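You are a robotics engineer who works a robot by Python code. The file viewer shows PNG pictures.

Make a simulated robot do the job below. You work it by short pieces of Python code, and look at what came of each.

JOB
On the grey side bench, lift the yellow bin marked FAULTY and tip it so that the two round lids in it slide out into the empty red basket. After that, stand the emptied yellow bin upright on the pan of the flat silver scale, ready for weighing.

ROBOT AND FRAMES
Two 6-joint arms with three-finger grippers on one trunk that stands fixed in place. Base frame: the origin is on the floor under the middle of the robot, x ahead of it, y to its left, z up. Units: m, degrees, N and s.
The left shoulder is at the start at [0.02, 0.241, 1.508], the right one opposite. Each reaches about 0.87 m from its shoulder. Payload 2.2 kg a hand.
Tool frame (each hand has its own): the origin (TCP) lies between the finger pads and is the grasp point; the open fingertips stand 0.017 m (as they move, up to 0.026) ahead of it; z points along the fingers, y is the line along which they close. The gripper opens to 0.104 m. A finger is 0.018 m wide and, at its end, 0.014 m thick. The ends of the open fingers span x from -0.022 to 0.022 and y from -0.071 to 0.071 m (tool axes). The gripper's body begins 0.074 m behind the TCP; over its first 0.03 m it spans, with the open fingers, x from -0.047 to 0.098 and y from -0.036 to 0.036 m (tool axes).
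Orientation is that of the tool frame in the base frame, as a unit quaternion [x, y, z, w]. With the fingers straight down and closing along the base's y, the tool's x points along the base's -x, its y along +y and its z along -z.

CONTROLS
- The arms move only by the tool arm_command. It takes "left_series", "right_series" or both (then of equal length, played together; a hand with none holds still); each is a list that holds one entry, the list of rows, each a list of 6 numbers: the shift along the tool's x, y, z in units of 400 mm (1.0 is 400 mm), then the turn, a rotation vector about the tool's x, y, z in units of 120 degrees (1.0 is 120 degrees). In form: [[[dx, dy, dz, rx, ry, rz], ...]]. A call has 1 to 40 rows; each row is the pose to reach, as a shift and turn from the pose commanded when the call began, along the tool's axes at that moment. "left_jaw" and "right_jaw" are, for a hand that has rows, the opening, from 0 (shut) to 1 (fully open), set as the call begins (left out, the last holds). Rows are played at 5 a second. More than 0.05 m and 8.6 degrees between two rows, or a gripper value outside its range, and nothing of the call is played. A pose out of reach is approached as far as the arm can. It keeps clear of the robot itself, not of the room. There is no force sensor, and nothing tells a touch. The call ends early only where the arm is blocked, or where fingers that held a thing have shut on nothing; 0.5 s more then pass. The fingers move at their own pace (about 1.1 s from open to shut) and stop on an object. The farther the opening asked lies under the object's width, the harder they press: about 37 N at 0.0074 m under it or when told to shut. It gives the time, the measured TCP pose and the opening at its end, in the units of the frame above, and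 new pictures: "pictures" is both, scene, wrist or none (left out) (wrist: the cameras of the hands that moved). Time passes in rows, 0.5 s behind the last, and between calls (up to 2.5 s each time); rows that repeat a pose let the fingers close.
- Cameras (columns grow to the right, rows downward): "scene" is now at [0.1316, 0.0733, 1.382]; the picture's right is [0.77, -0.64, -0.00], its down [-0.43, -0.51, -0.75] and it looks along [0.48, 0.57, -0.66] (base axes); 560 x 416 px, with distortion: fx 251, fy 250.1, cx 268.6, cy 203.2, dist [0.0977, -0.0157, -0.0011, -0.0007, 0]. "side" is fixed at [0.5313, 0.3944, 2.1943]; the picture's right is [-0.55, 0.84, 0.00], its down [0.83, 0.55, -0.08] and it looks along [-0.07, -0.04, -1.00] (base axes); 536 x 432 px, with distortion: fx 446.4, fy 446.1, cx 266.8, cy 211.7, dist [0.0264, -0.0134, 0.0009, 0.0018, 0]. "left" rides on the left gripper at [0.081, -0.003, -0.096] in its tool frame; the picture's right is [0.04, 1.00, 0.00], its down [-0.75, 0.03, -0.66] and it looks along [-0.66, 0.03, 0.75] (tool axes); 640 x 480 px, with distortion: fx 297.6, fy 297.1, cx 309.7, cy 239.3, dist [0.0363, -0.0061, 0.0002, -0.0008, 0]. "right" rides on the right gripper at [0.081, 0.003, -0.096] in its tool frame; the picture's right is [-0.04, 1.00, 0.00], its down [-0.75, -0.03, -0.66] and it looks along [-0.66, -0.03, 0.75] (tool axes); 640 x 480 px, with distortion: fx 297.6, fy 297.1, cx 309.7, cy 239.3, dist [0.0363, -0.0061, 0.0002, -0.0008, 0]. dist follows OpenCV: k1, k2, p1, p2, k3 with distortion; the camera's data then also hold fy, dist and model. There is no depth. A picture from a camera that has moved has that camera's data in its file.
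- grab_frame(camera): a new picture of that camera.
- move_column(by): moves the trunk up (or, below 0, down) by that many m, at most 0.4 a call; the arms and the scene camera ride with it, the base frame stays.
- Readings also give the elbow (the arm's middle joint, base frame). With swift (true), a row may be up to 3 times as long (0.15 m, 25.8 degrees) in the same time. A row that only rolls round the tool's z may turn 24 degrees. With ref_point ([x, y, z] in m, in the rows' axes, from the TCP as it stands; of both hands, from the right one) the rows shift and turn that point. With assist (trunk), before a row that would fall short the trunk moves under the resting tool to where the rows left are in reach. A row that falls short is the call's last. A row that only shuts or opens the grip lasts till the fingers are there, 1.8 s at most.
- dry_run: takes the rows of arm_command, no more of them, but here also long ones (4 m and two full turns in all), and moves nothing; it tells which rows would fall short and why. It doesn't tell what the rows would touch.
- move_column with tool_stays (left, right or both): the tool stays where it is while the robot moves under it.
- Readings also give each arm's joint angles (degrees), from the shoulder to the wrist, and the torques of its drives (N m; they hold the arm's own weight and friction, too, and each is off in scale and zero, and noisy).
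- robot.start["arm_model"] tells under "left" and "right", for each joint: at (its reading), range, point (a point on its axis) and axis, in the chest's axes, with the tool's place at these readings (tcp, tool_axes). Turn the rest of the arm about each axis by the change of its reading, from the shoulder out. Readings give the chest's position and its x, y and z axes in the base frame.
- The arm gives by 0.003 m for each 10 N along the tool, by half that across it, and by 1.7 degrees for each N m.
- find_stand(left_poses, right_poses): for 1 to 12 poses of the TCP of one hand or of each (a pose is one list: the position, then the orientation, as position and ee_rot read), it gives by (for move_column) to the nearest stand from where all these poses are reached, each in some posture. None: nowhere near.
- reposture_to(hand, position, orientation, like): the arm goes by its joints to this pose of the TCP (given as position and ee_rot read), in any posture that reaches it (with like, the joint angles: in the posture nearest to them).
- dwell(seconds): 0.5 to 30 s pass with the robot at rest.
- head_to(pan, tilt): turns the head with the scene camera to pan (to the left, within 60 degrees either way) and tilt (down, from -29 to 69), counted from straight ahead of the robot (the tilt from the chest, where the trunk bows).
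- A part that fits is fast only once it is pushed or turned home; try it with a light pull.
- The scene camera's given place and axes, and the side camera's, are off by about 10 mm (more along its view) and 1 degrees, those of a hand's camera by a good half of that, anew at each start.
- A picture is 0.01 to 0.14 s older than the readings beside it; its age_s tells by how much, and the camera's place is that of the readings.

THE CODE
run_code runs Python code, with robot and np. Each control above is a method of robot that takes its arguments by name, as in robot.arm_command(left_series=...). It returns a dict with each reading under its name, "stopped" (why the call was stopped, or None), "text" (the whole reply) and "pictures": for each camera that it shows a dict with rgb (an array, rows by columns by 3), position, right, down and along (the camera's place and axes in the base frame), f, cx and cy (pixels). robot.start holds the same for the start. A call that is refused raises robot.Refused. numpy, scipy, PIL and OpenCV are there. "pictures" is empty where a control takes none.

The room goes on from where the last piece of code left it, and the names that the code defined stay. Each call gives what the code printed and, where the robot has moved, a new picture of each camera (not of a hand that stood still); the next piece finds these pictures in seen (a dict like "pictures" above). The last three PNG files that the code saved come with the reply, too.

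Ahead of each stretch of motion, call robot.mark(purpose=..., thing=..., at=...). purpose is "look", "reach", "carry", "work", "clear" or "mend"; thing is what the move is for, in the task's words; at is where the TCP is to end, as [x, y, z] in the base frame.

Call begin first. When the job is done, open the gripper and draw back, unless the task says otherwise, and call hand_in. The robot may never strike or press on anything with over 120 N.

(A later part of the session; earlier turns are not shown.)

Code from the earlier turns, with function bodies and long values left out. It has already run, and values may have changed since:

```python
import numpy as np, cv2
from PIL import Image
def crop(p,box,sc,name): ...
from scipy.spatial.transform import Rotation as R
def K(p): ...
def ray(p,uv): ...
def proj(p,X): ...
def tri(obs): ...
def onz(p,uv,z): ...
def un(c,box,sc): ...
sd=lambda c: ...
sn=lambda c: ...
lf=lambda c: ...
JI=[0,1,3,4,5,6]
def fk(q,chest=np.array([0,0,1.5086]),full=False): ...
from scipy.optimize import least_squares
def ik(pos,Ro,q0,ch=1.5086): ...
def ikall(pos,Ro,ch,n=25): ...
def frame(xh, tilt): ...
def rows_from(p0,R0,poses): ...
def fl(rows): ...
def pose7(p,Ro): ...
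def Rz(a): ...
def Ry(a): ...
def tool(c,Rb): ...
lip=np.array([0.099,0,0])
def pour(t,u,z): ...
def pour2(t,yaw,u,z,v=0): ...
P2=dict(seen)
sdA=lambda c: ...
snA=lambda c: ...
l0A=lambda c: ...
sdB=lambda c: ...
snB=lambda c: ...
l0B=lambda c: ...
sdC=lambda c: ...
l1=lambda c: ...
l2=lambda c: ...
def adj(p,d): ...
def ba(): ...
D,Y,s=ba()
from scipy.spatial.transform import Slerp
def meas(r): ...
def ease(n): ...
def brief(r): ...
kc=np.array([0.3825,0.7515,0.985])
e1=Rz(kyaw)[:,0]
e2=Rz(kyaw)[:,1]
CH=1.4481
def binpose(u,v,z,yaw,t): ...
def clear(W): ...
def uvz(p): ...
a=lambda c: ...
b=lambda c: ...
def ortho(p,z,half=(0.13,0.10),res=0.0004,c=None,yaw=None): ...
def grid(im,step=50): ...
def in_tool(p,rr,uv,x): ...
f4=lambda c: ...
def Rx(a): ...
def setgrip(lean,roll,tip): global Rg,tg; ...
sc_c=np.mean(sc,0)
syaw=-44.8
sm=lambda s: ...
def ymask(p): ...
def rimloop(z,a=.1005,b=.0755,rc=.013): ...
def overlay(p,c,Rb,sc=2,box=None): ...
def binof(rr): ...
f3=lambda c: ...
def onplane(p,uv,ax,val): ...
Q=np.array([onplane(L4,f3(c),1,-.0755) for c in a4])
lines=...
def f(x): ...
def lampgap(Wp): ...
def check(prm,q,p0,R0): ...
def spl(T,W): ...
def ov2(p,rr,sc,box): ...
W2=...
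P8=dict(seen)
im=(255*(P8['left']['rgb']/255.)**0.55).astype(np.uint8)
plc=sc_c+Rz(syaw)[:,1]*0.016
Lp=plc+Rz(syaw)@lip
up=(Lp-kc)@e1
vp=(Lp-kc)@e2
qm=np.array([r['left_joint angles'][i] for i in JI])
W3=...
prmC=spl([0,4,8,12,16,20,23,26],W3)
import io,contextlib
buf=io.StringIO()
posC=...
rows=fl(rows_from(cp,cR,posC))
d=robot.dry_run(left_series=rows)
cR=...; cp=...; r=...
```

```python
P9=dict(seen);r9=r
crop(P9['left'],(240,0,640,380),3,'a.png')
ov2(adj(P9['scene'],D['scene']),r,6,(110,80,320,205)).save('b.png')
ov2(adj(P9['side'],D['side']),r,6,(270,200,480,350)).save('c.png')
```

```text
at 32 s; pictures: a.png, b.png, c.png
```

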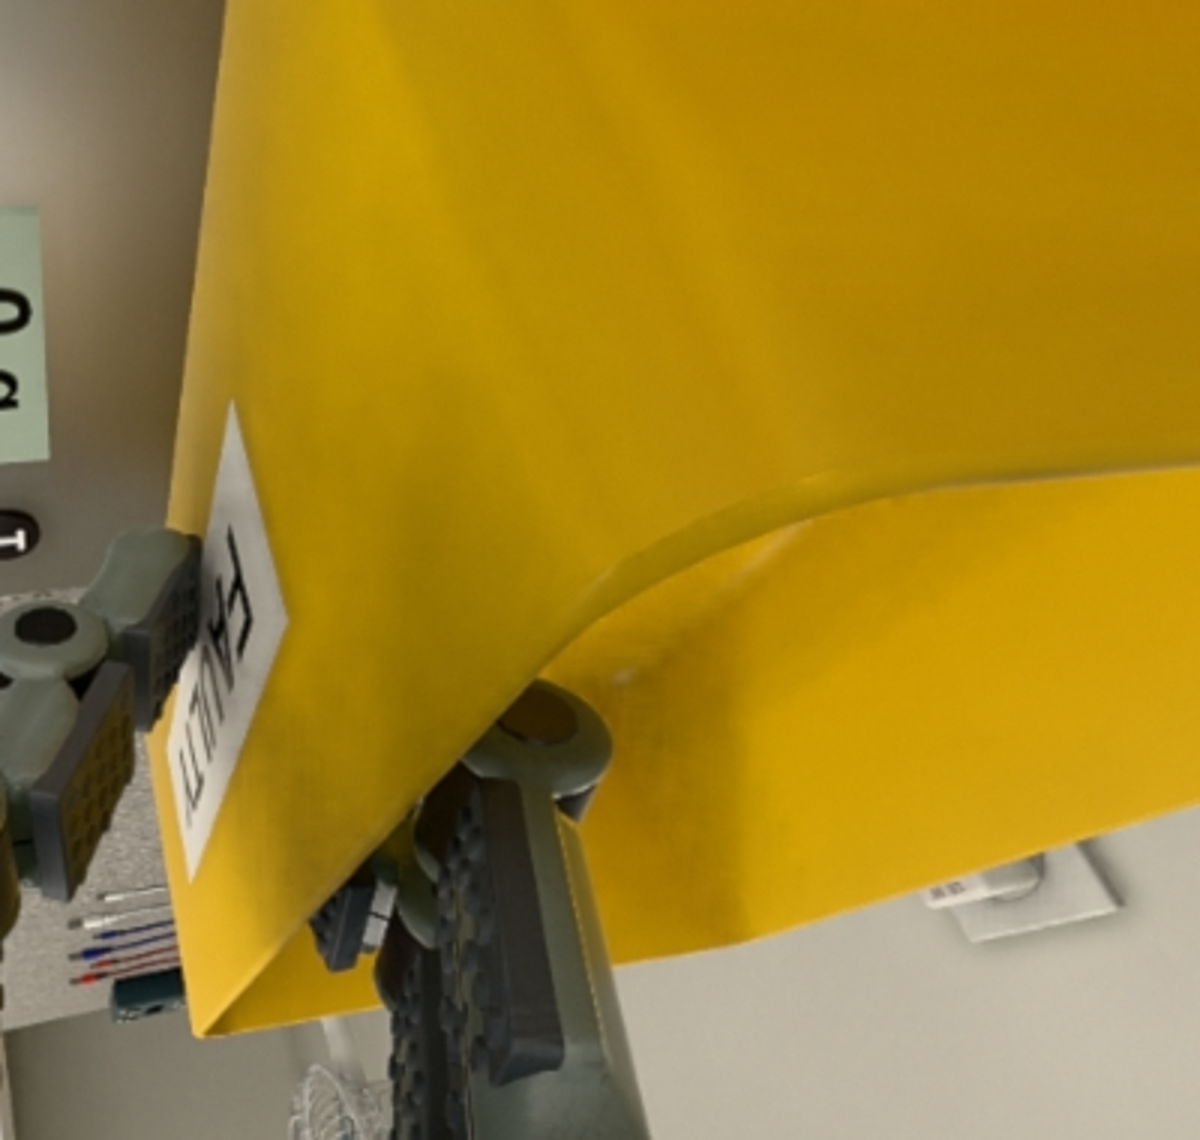

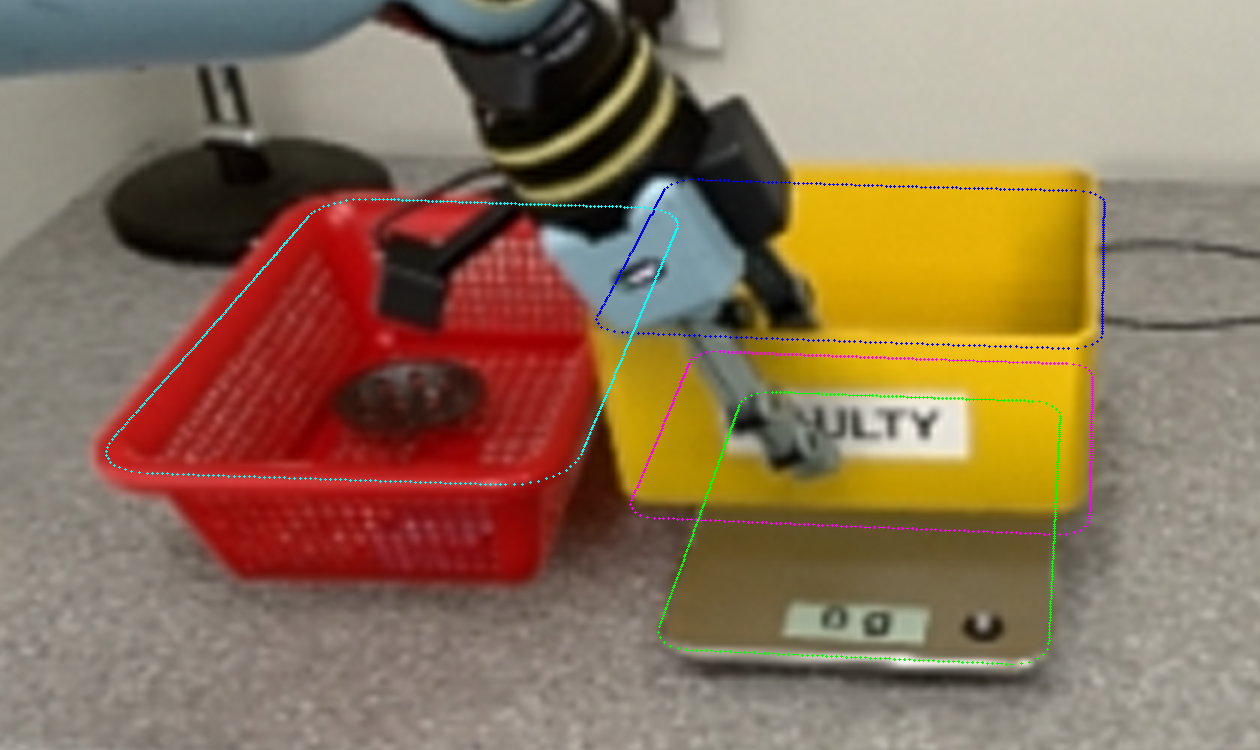

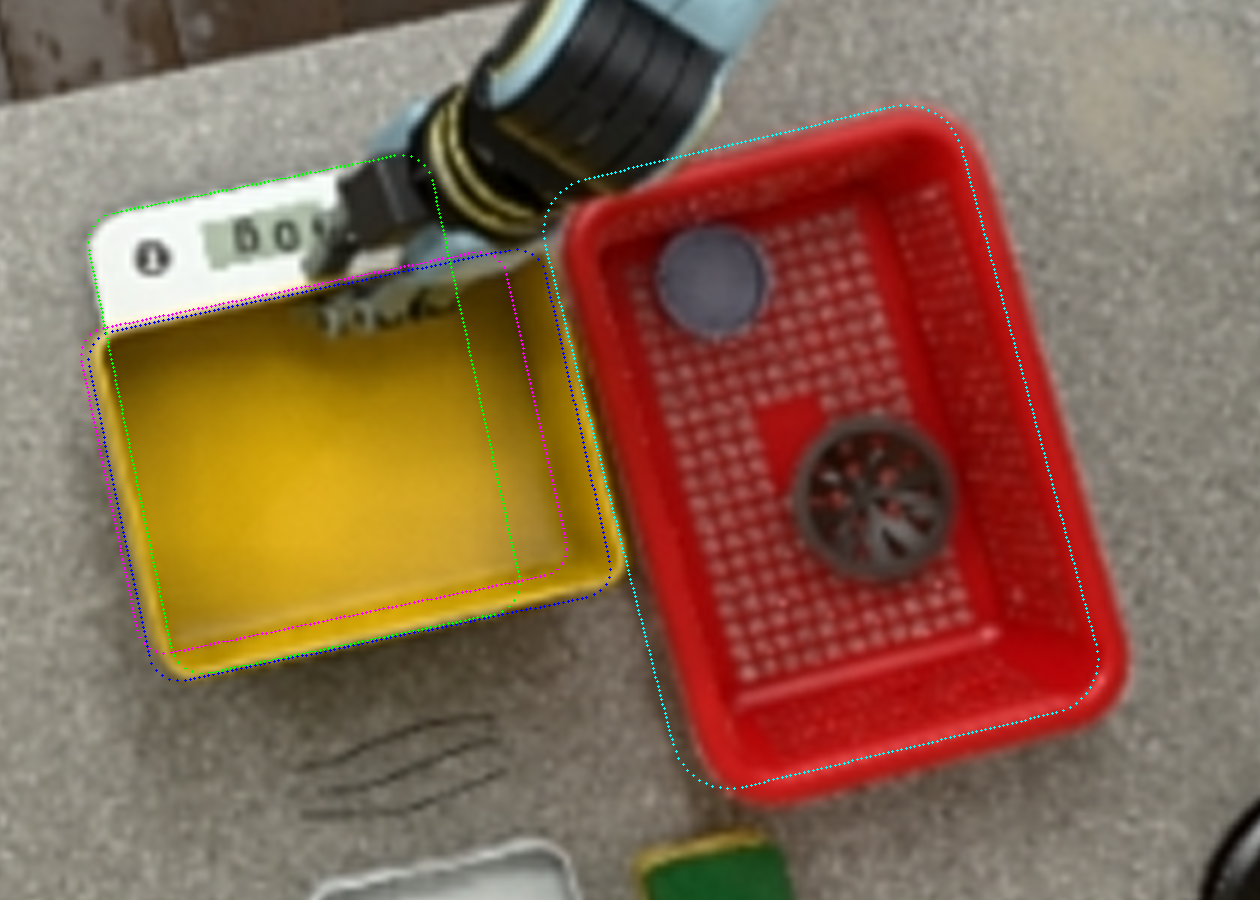

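```python
L9=adj(P9['left'],D['left'])
a9=[(232,400),(288,622),(191,884),(165,744),(202,1038)]
ln9=[[(1200,803),(800,929)],[(690,953),(300,1024)],[(1200,467),(1000,483)]]
cb,Rbn=binof(r9);off=np.array([0,0.0025,0.002])
def f9(x):
    Rb=Rbn@R.from_rotvec(x[3:]).as_matrix();c=cb+Rbn@(x[:3]+off)
    res=list((proj(L9,c+Q@Rb.T)-np.array([f3(a) for a in a9])).ravel())
    for (Pq,_),px in zip(lines,ln9):
        u=proj(L9,c+np.array(Pq)@Rb.T);n=u[1]-u[0];n=np.array([-n[1],n[0]])/np.linalg.norm(n)
        res+=[(np.array(f3(a))-u[0])@n for a in px]
    return np.array(res)
s=least_squares(f9,np.zeros(6));print(s.x[:3],np.degrees(s.x[3:]),np.abs(s.fun).max())
assert np.abs(s.x[:3]).max()<0.008 and np.abs(np.degrees(s.x[3:])).max()<4
Rb9=Rbn@R.from_rotvec(s.x[3:]).as_matrix();cb9=cb+Rbn@s.x[:3]
tp,tR=meas(r9);tg=Rb9.T@(tp-cb9);Rg=Rb9.T@tR
plc=sc_c+Rz(syaw)@[0.002,0.015,0];plc[2]=1.0105
pp,Rp=tool(plc,Rz(syaw));print(pp,pp-cp)
sl=Slerp([0,1],R.from_matrix([cR,Rp]))
poses=[(cp+(pp-cp)*np.array([min(1,1.3*s_),min(1,1.3*s_),s_]),sl(min(1,1.3*s_)).as_matrix()) for s_ in (0.15,0.42,0.68,0.85,0.95,1.0)]
robot.mark(purpose="carry",thing="emptied yellow bin to the pan of the silver scale",at=[float(x) for x in pp])
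r=robot.arm_command(left_series=fl(rows_from(cp,cR,poses)));brief(r)
cp,cR=poses[-1]
```

```text
[-0.0033 -0.001   0.0053] [ 2.3152 -0.3264  1.2143] 1.8262573179245578
[0.4417 0.5258 0.9803] [ 0.0019 -0.0031 -0.0336]
stopped None
clock 33.8
left_position [0.4415, 0.5265, 0.9812]
left_ee_rot [0.357, 0.907, 0.019, 0.221]
left_opening 0.0042
left_joint angles [-2.0, 49.8, 0.0, 83.9, 60.6, -60.2, -51.0]
left_joint torques [9.57, 15.59, -0.27, 5.97, 0.29, 1.0, -0.15]
chest position [0.0011, 0.0, 1.4481]
at 34 s; pictures: scene, left, side
```

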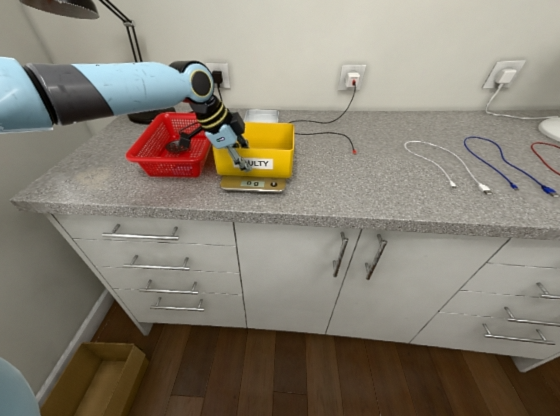

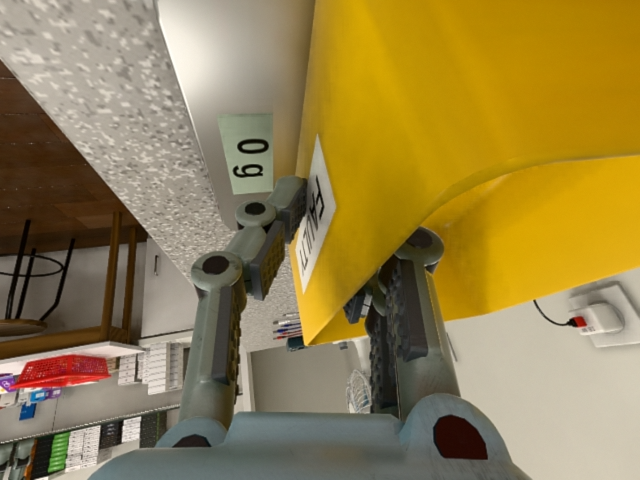

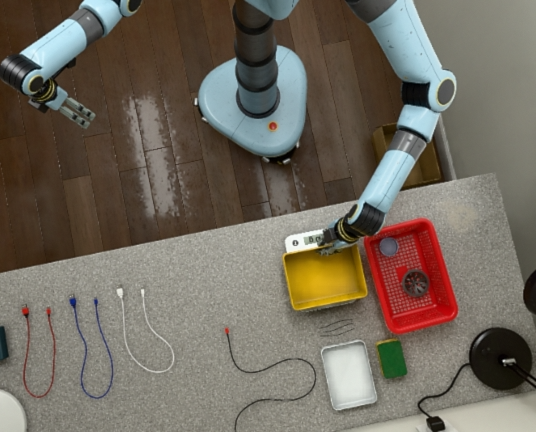

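```python
P10=dict(seen)
poses=[(cp+np.array([0,0,-dz]),cR) for dz in (0.0018,0.003)]
r=robot.arm_command(left_series=fl(rows_from(cp,cR,poses)));brief(r)
cp,cR=poses[-1]
L10=adj(P10['left'],D['left'])
for a_,b_ in (((202,69),(217.5,114)),((253,69),(273,113)),((256,153),(273.5,192)),((219.5,156),(233,194))):print(tri([(L9,a_),(L10,b_)]))
```

```text
stopped None
clock 34.5
left_position [0.4407, 0.5265, 0.9791]
left_ee_rot [0.357, 0.907, 0.019, 0.221]
left_opening 0.0042
left_joint angles [-1.9, 49.4, 0.0, 83.6, 60.2, -60.1, -51.1]
left_joint torques [9.74, 14.76, 0.17, 5.88, 0.17, 0.79, -0.06]
chest position [0.001, 0.0, 1.4481]
(array([0.4158, 0.509 , 0.9208]), [0.0003, 0.0003])
(array([0.4335, 0.5261, 0.9204]), [0.0004, 0.0004])
(array([0.4734, 0.486 , 0.925 ]), [0.0001, 0.0001])
(array([0.4596, 0.4652, 0.9209]), [0.0006, 0.0006])
at 35 s; pictures: scene, side
```

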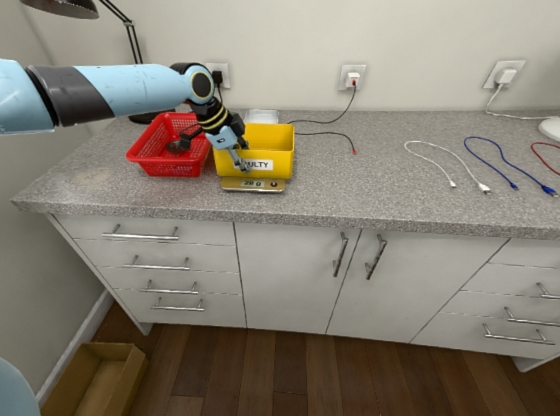

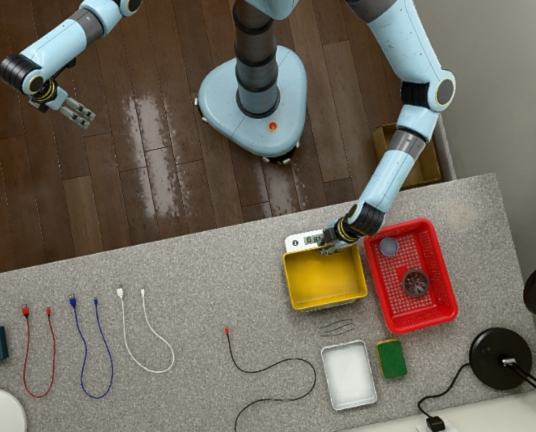

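```python
by_=Rz(syaw)[:,1]
Wr=np.array([[0,0,0],list(by_*0.003+[0,0,.035]),list(by_*0.002+[0,0,.085]),[0.0,-.035,.13],[0.0,-.10,.15]])
off_=spl([0,3,6,9,12],Wr)
poses=[(cp+o,cR) for o in off_]
q=np.array([r['left_joint angles'][i] for i in JI])
for p,Ro in poses:q,e=ik(p,Ro,q,CH);print(p.round(3),q.round(0),round(e,3))
rows=fl(rows_from(cp,cR,poses))
d=robot.dry_run(left_series=rows);print(d['text'])
if 'fall short' not in d['text']:
    robot.mark(purpose="clear",thing="emptied yellow bin on the scale",at=[float(x) for x in poses[-1][0]])
    r=robot.arm_command(left_series=[[[0,0,0,0,0,0]]],left_jaw=0.45);print(r['left_opening'],r['clock'],r['stopped'])
    if r['left_opening']>0.035:
        r=robot.arm_command(left_series=fl(rows_from(cp,cR,poses[:6])));print(r['stopped'])
        if not r['stopped']:
            cp,cR=poses[5]
            r=robot.arm_command(left_series=fl(rows_from(cp,cR,poses[6:])),left_jaw=1.0);brief(r);cp,cR=poses[-1]
```

```text
[0.442 0.526 0.983] [ -2.  50.  84.  61. -60. -51.] 0.0
[0.443 0.527 0.997] [ -2.  51.  85.  62. -61. -50.] 0.0
[0.444 0.528 1.012] [ -2.  54.  87.  63. -62. -48.] 0.0
[0.444 0.528 1.028] [ -3.  56.  89.  64. -62. -46.] 0.0
[0.443 0.528 1.045] [ -4.  59.  91.  66. -62. -44.] 0.0
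[0.443 0.527 1.062] [ -4.  61.  93.  68. -62. -42.] 0.0
[0.443 0.521 1.079] [ -5.  64.  96.  69. -62. -39.] 0.0
[0.442 0.507 1.095] [ -6.  66. 100.  69. -63. -35.] 0.0
[0.442 0.491 1.107] [ -5.  67. 103.  68. -64. -31.] 0.0
[0.442 0.467 1.117] [ -4.  65. 107.  65. -68. -28.] 0.0
[0.442 0.439 1.124] [ -1.  61. 111.  61. -73. -24.] 0.0
[0.442 0.426 1.127] [ -0.  59. 113.  59. -76. -23.] 0.0
every row is in reach
0.0472 35.3 None
None
stopped None
clock 38.6
left_position [0.44, 0.4266, 1.1291]
left_ee_rot [0.356, 0.908, 0.02, 0.22]
left_opening 0.1034
left_joint angles [-0.4, 59.3, 0.0, 113.6, 59.3, -75.9, -22.2]
left_joint torques [9.45, 12.9, -0.2, 4.03, 0.0, 0.73, -0.13]
chest position [0.0009, -0.0001, 1.4481]
at 39 s; pictures: scene, left, side
```

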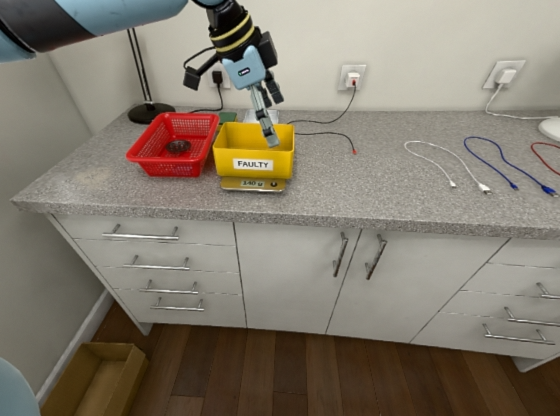

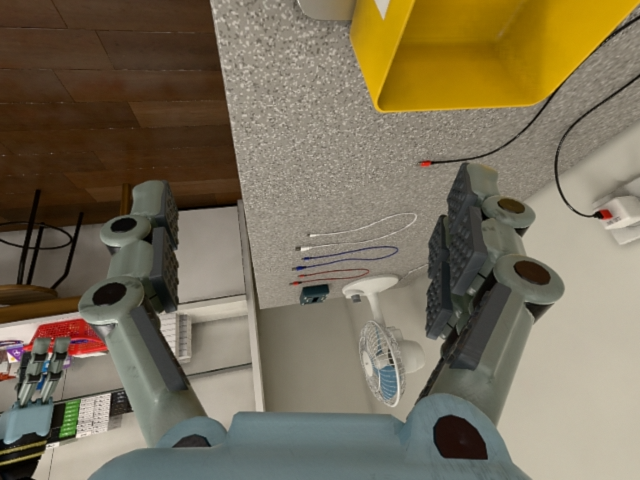

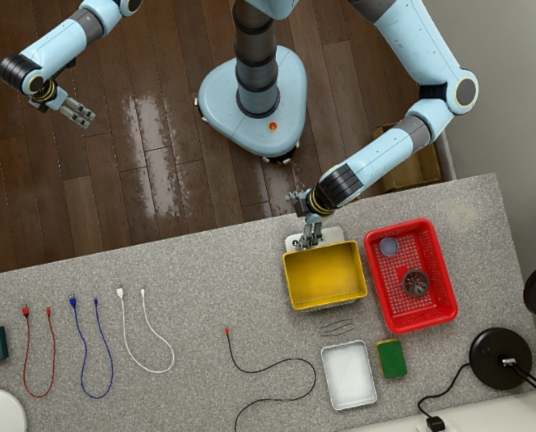

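```python
PF=dict(seen)
crop(PF['scene'],(110,90,320,205),6,'a.png')
A_=np.array(Image.fromarray(P2['side']['rgb']).crop((0,190,536,432)).resize((1340,605),Image.BICUBIC));B_=np.array(Image.fromarray(PF['side']['rgb']).crop((0,190,536,432)).resize((1340,605),Image.BICUBIC))
Image.fromarray(np.vstack([A_,B_])).save('b.png')
```

```text
at 39 s; pictures: a.png, b.png
```

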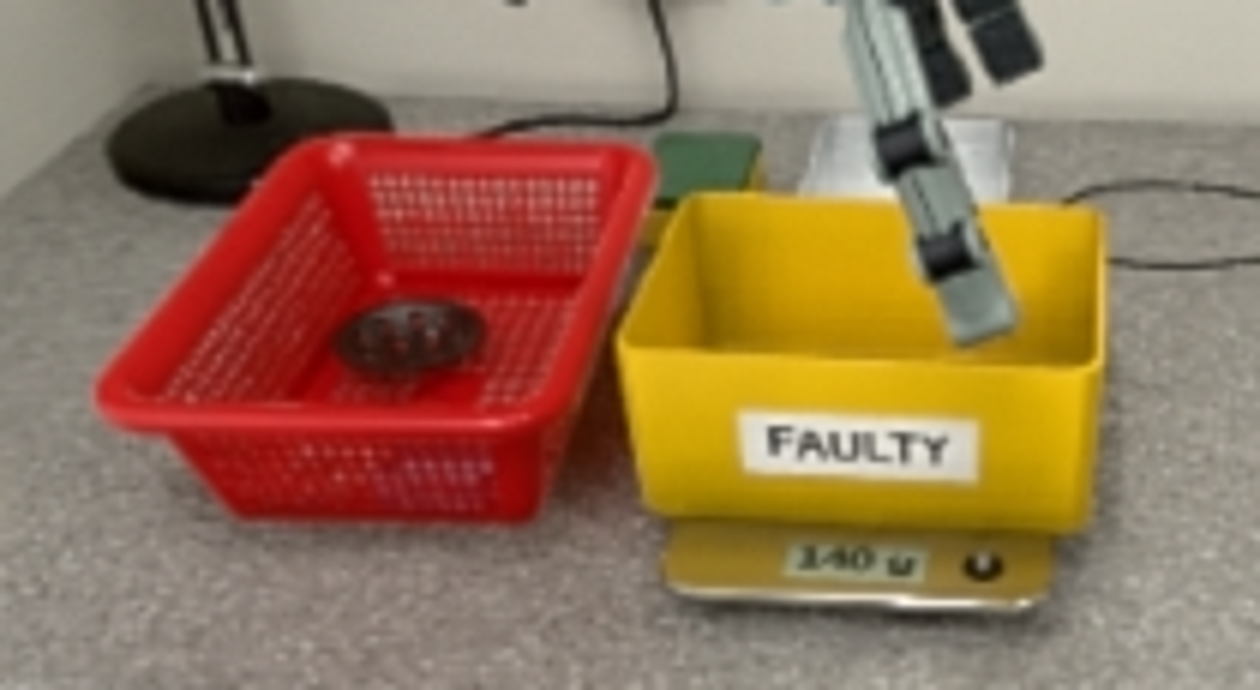

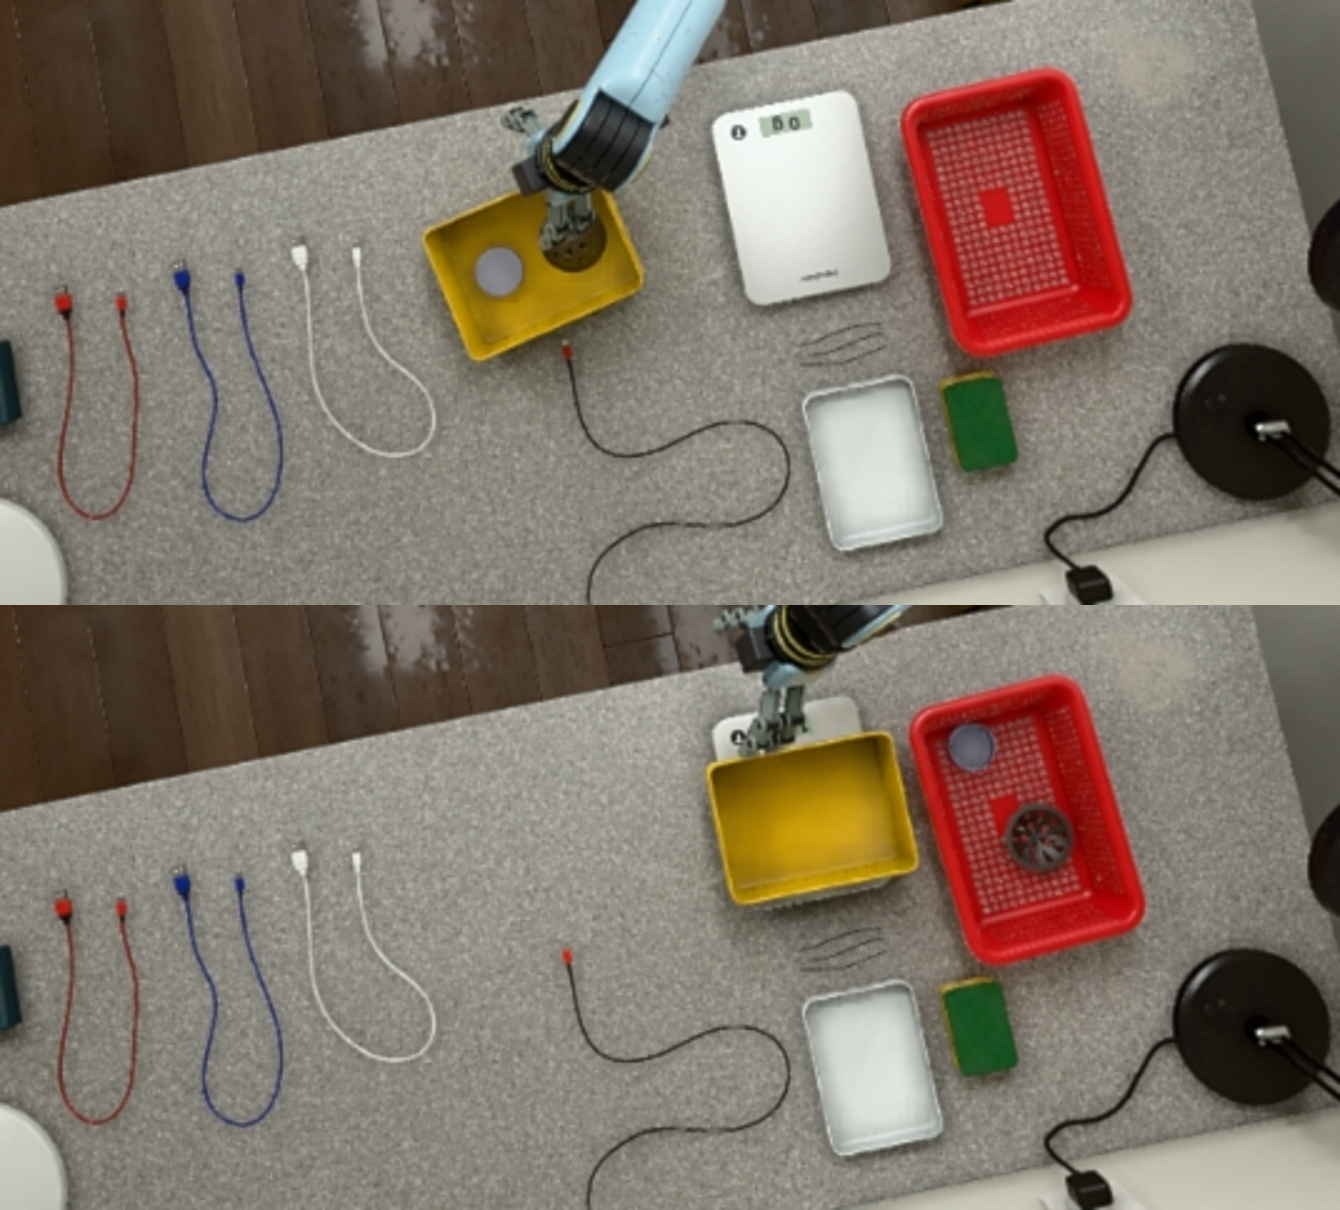

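Request:
hand_in()

```text
Handed in.
```

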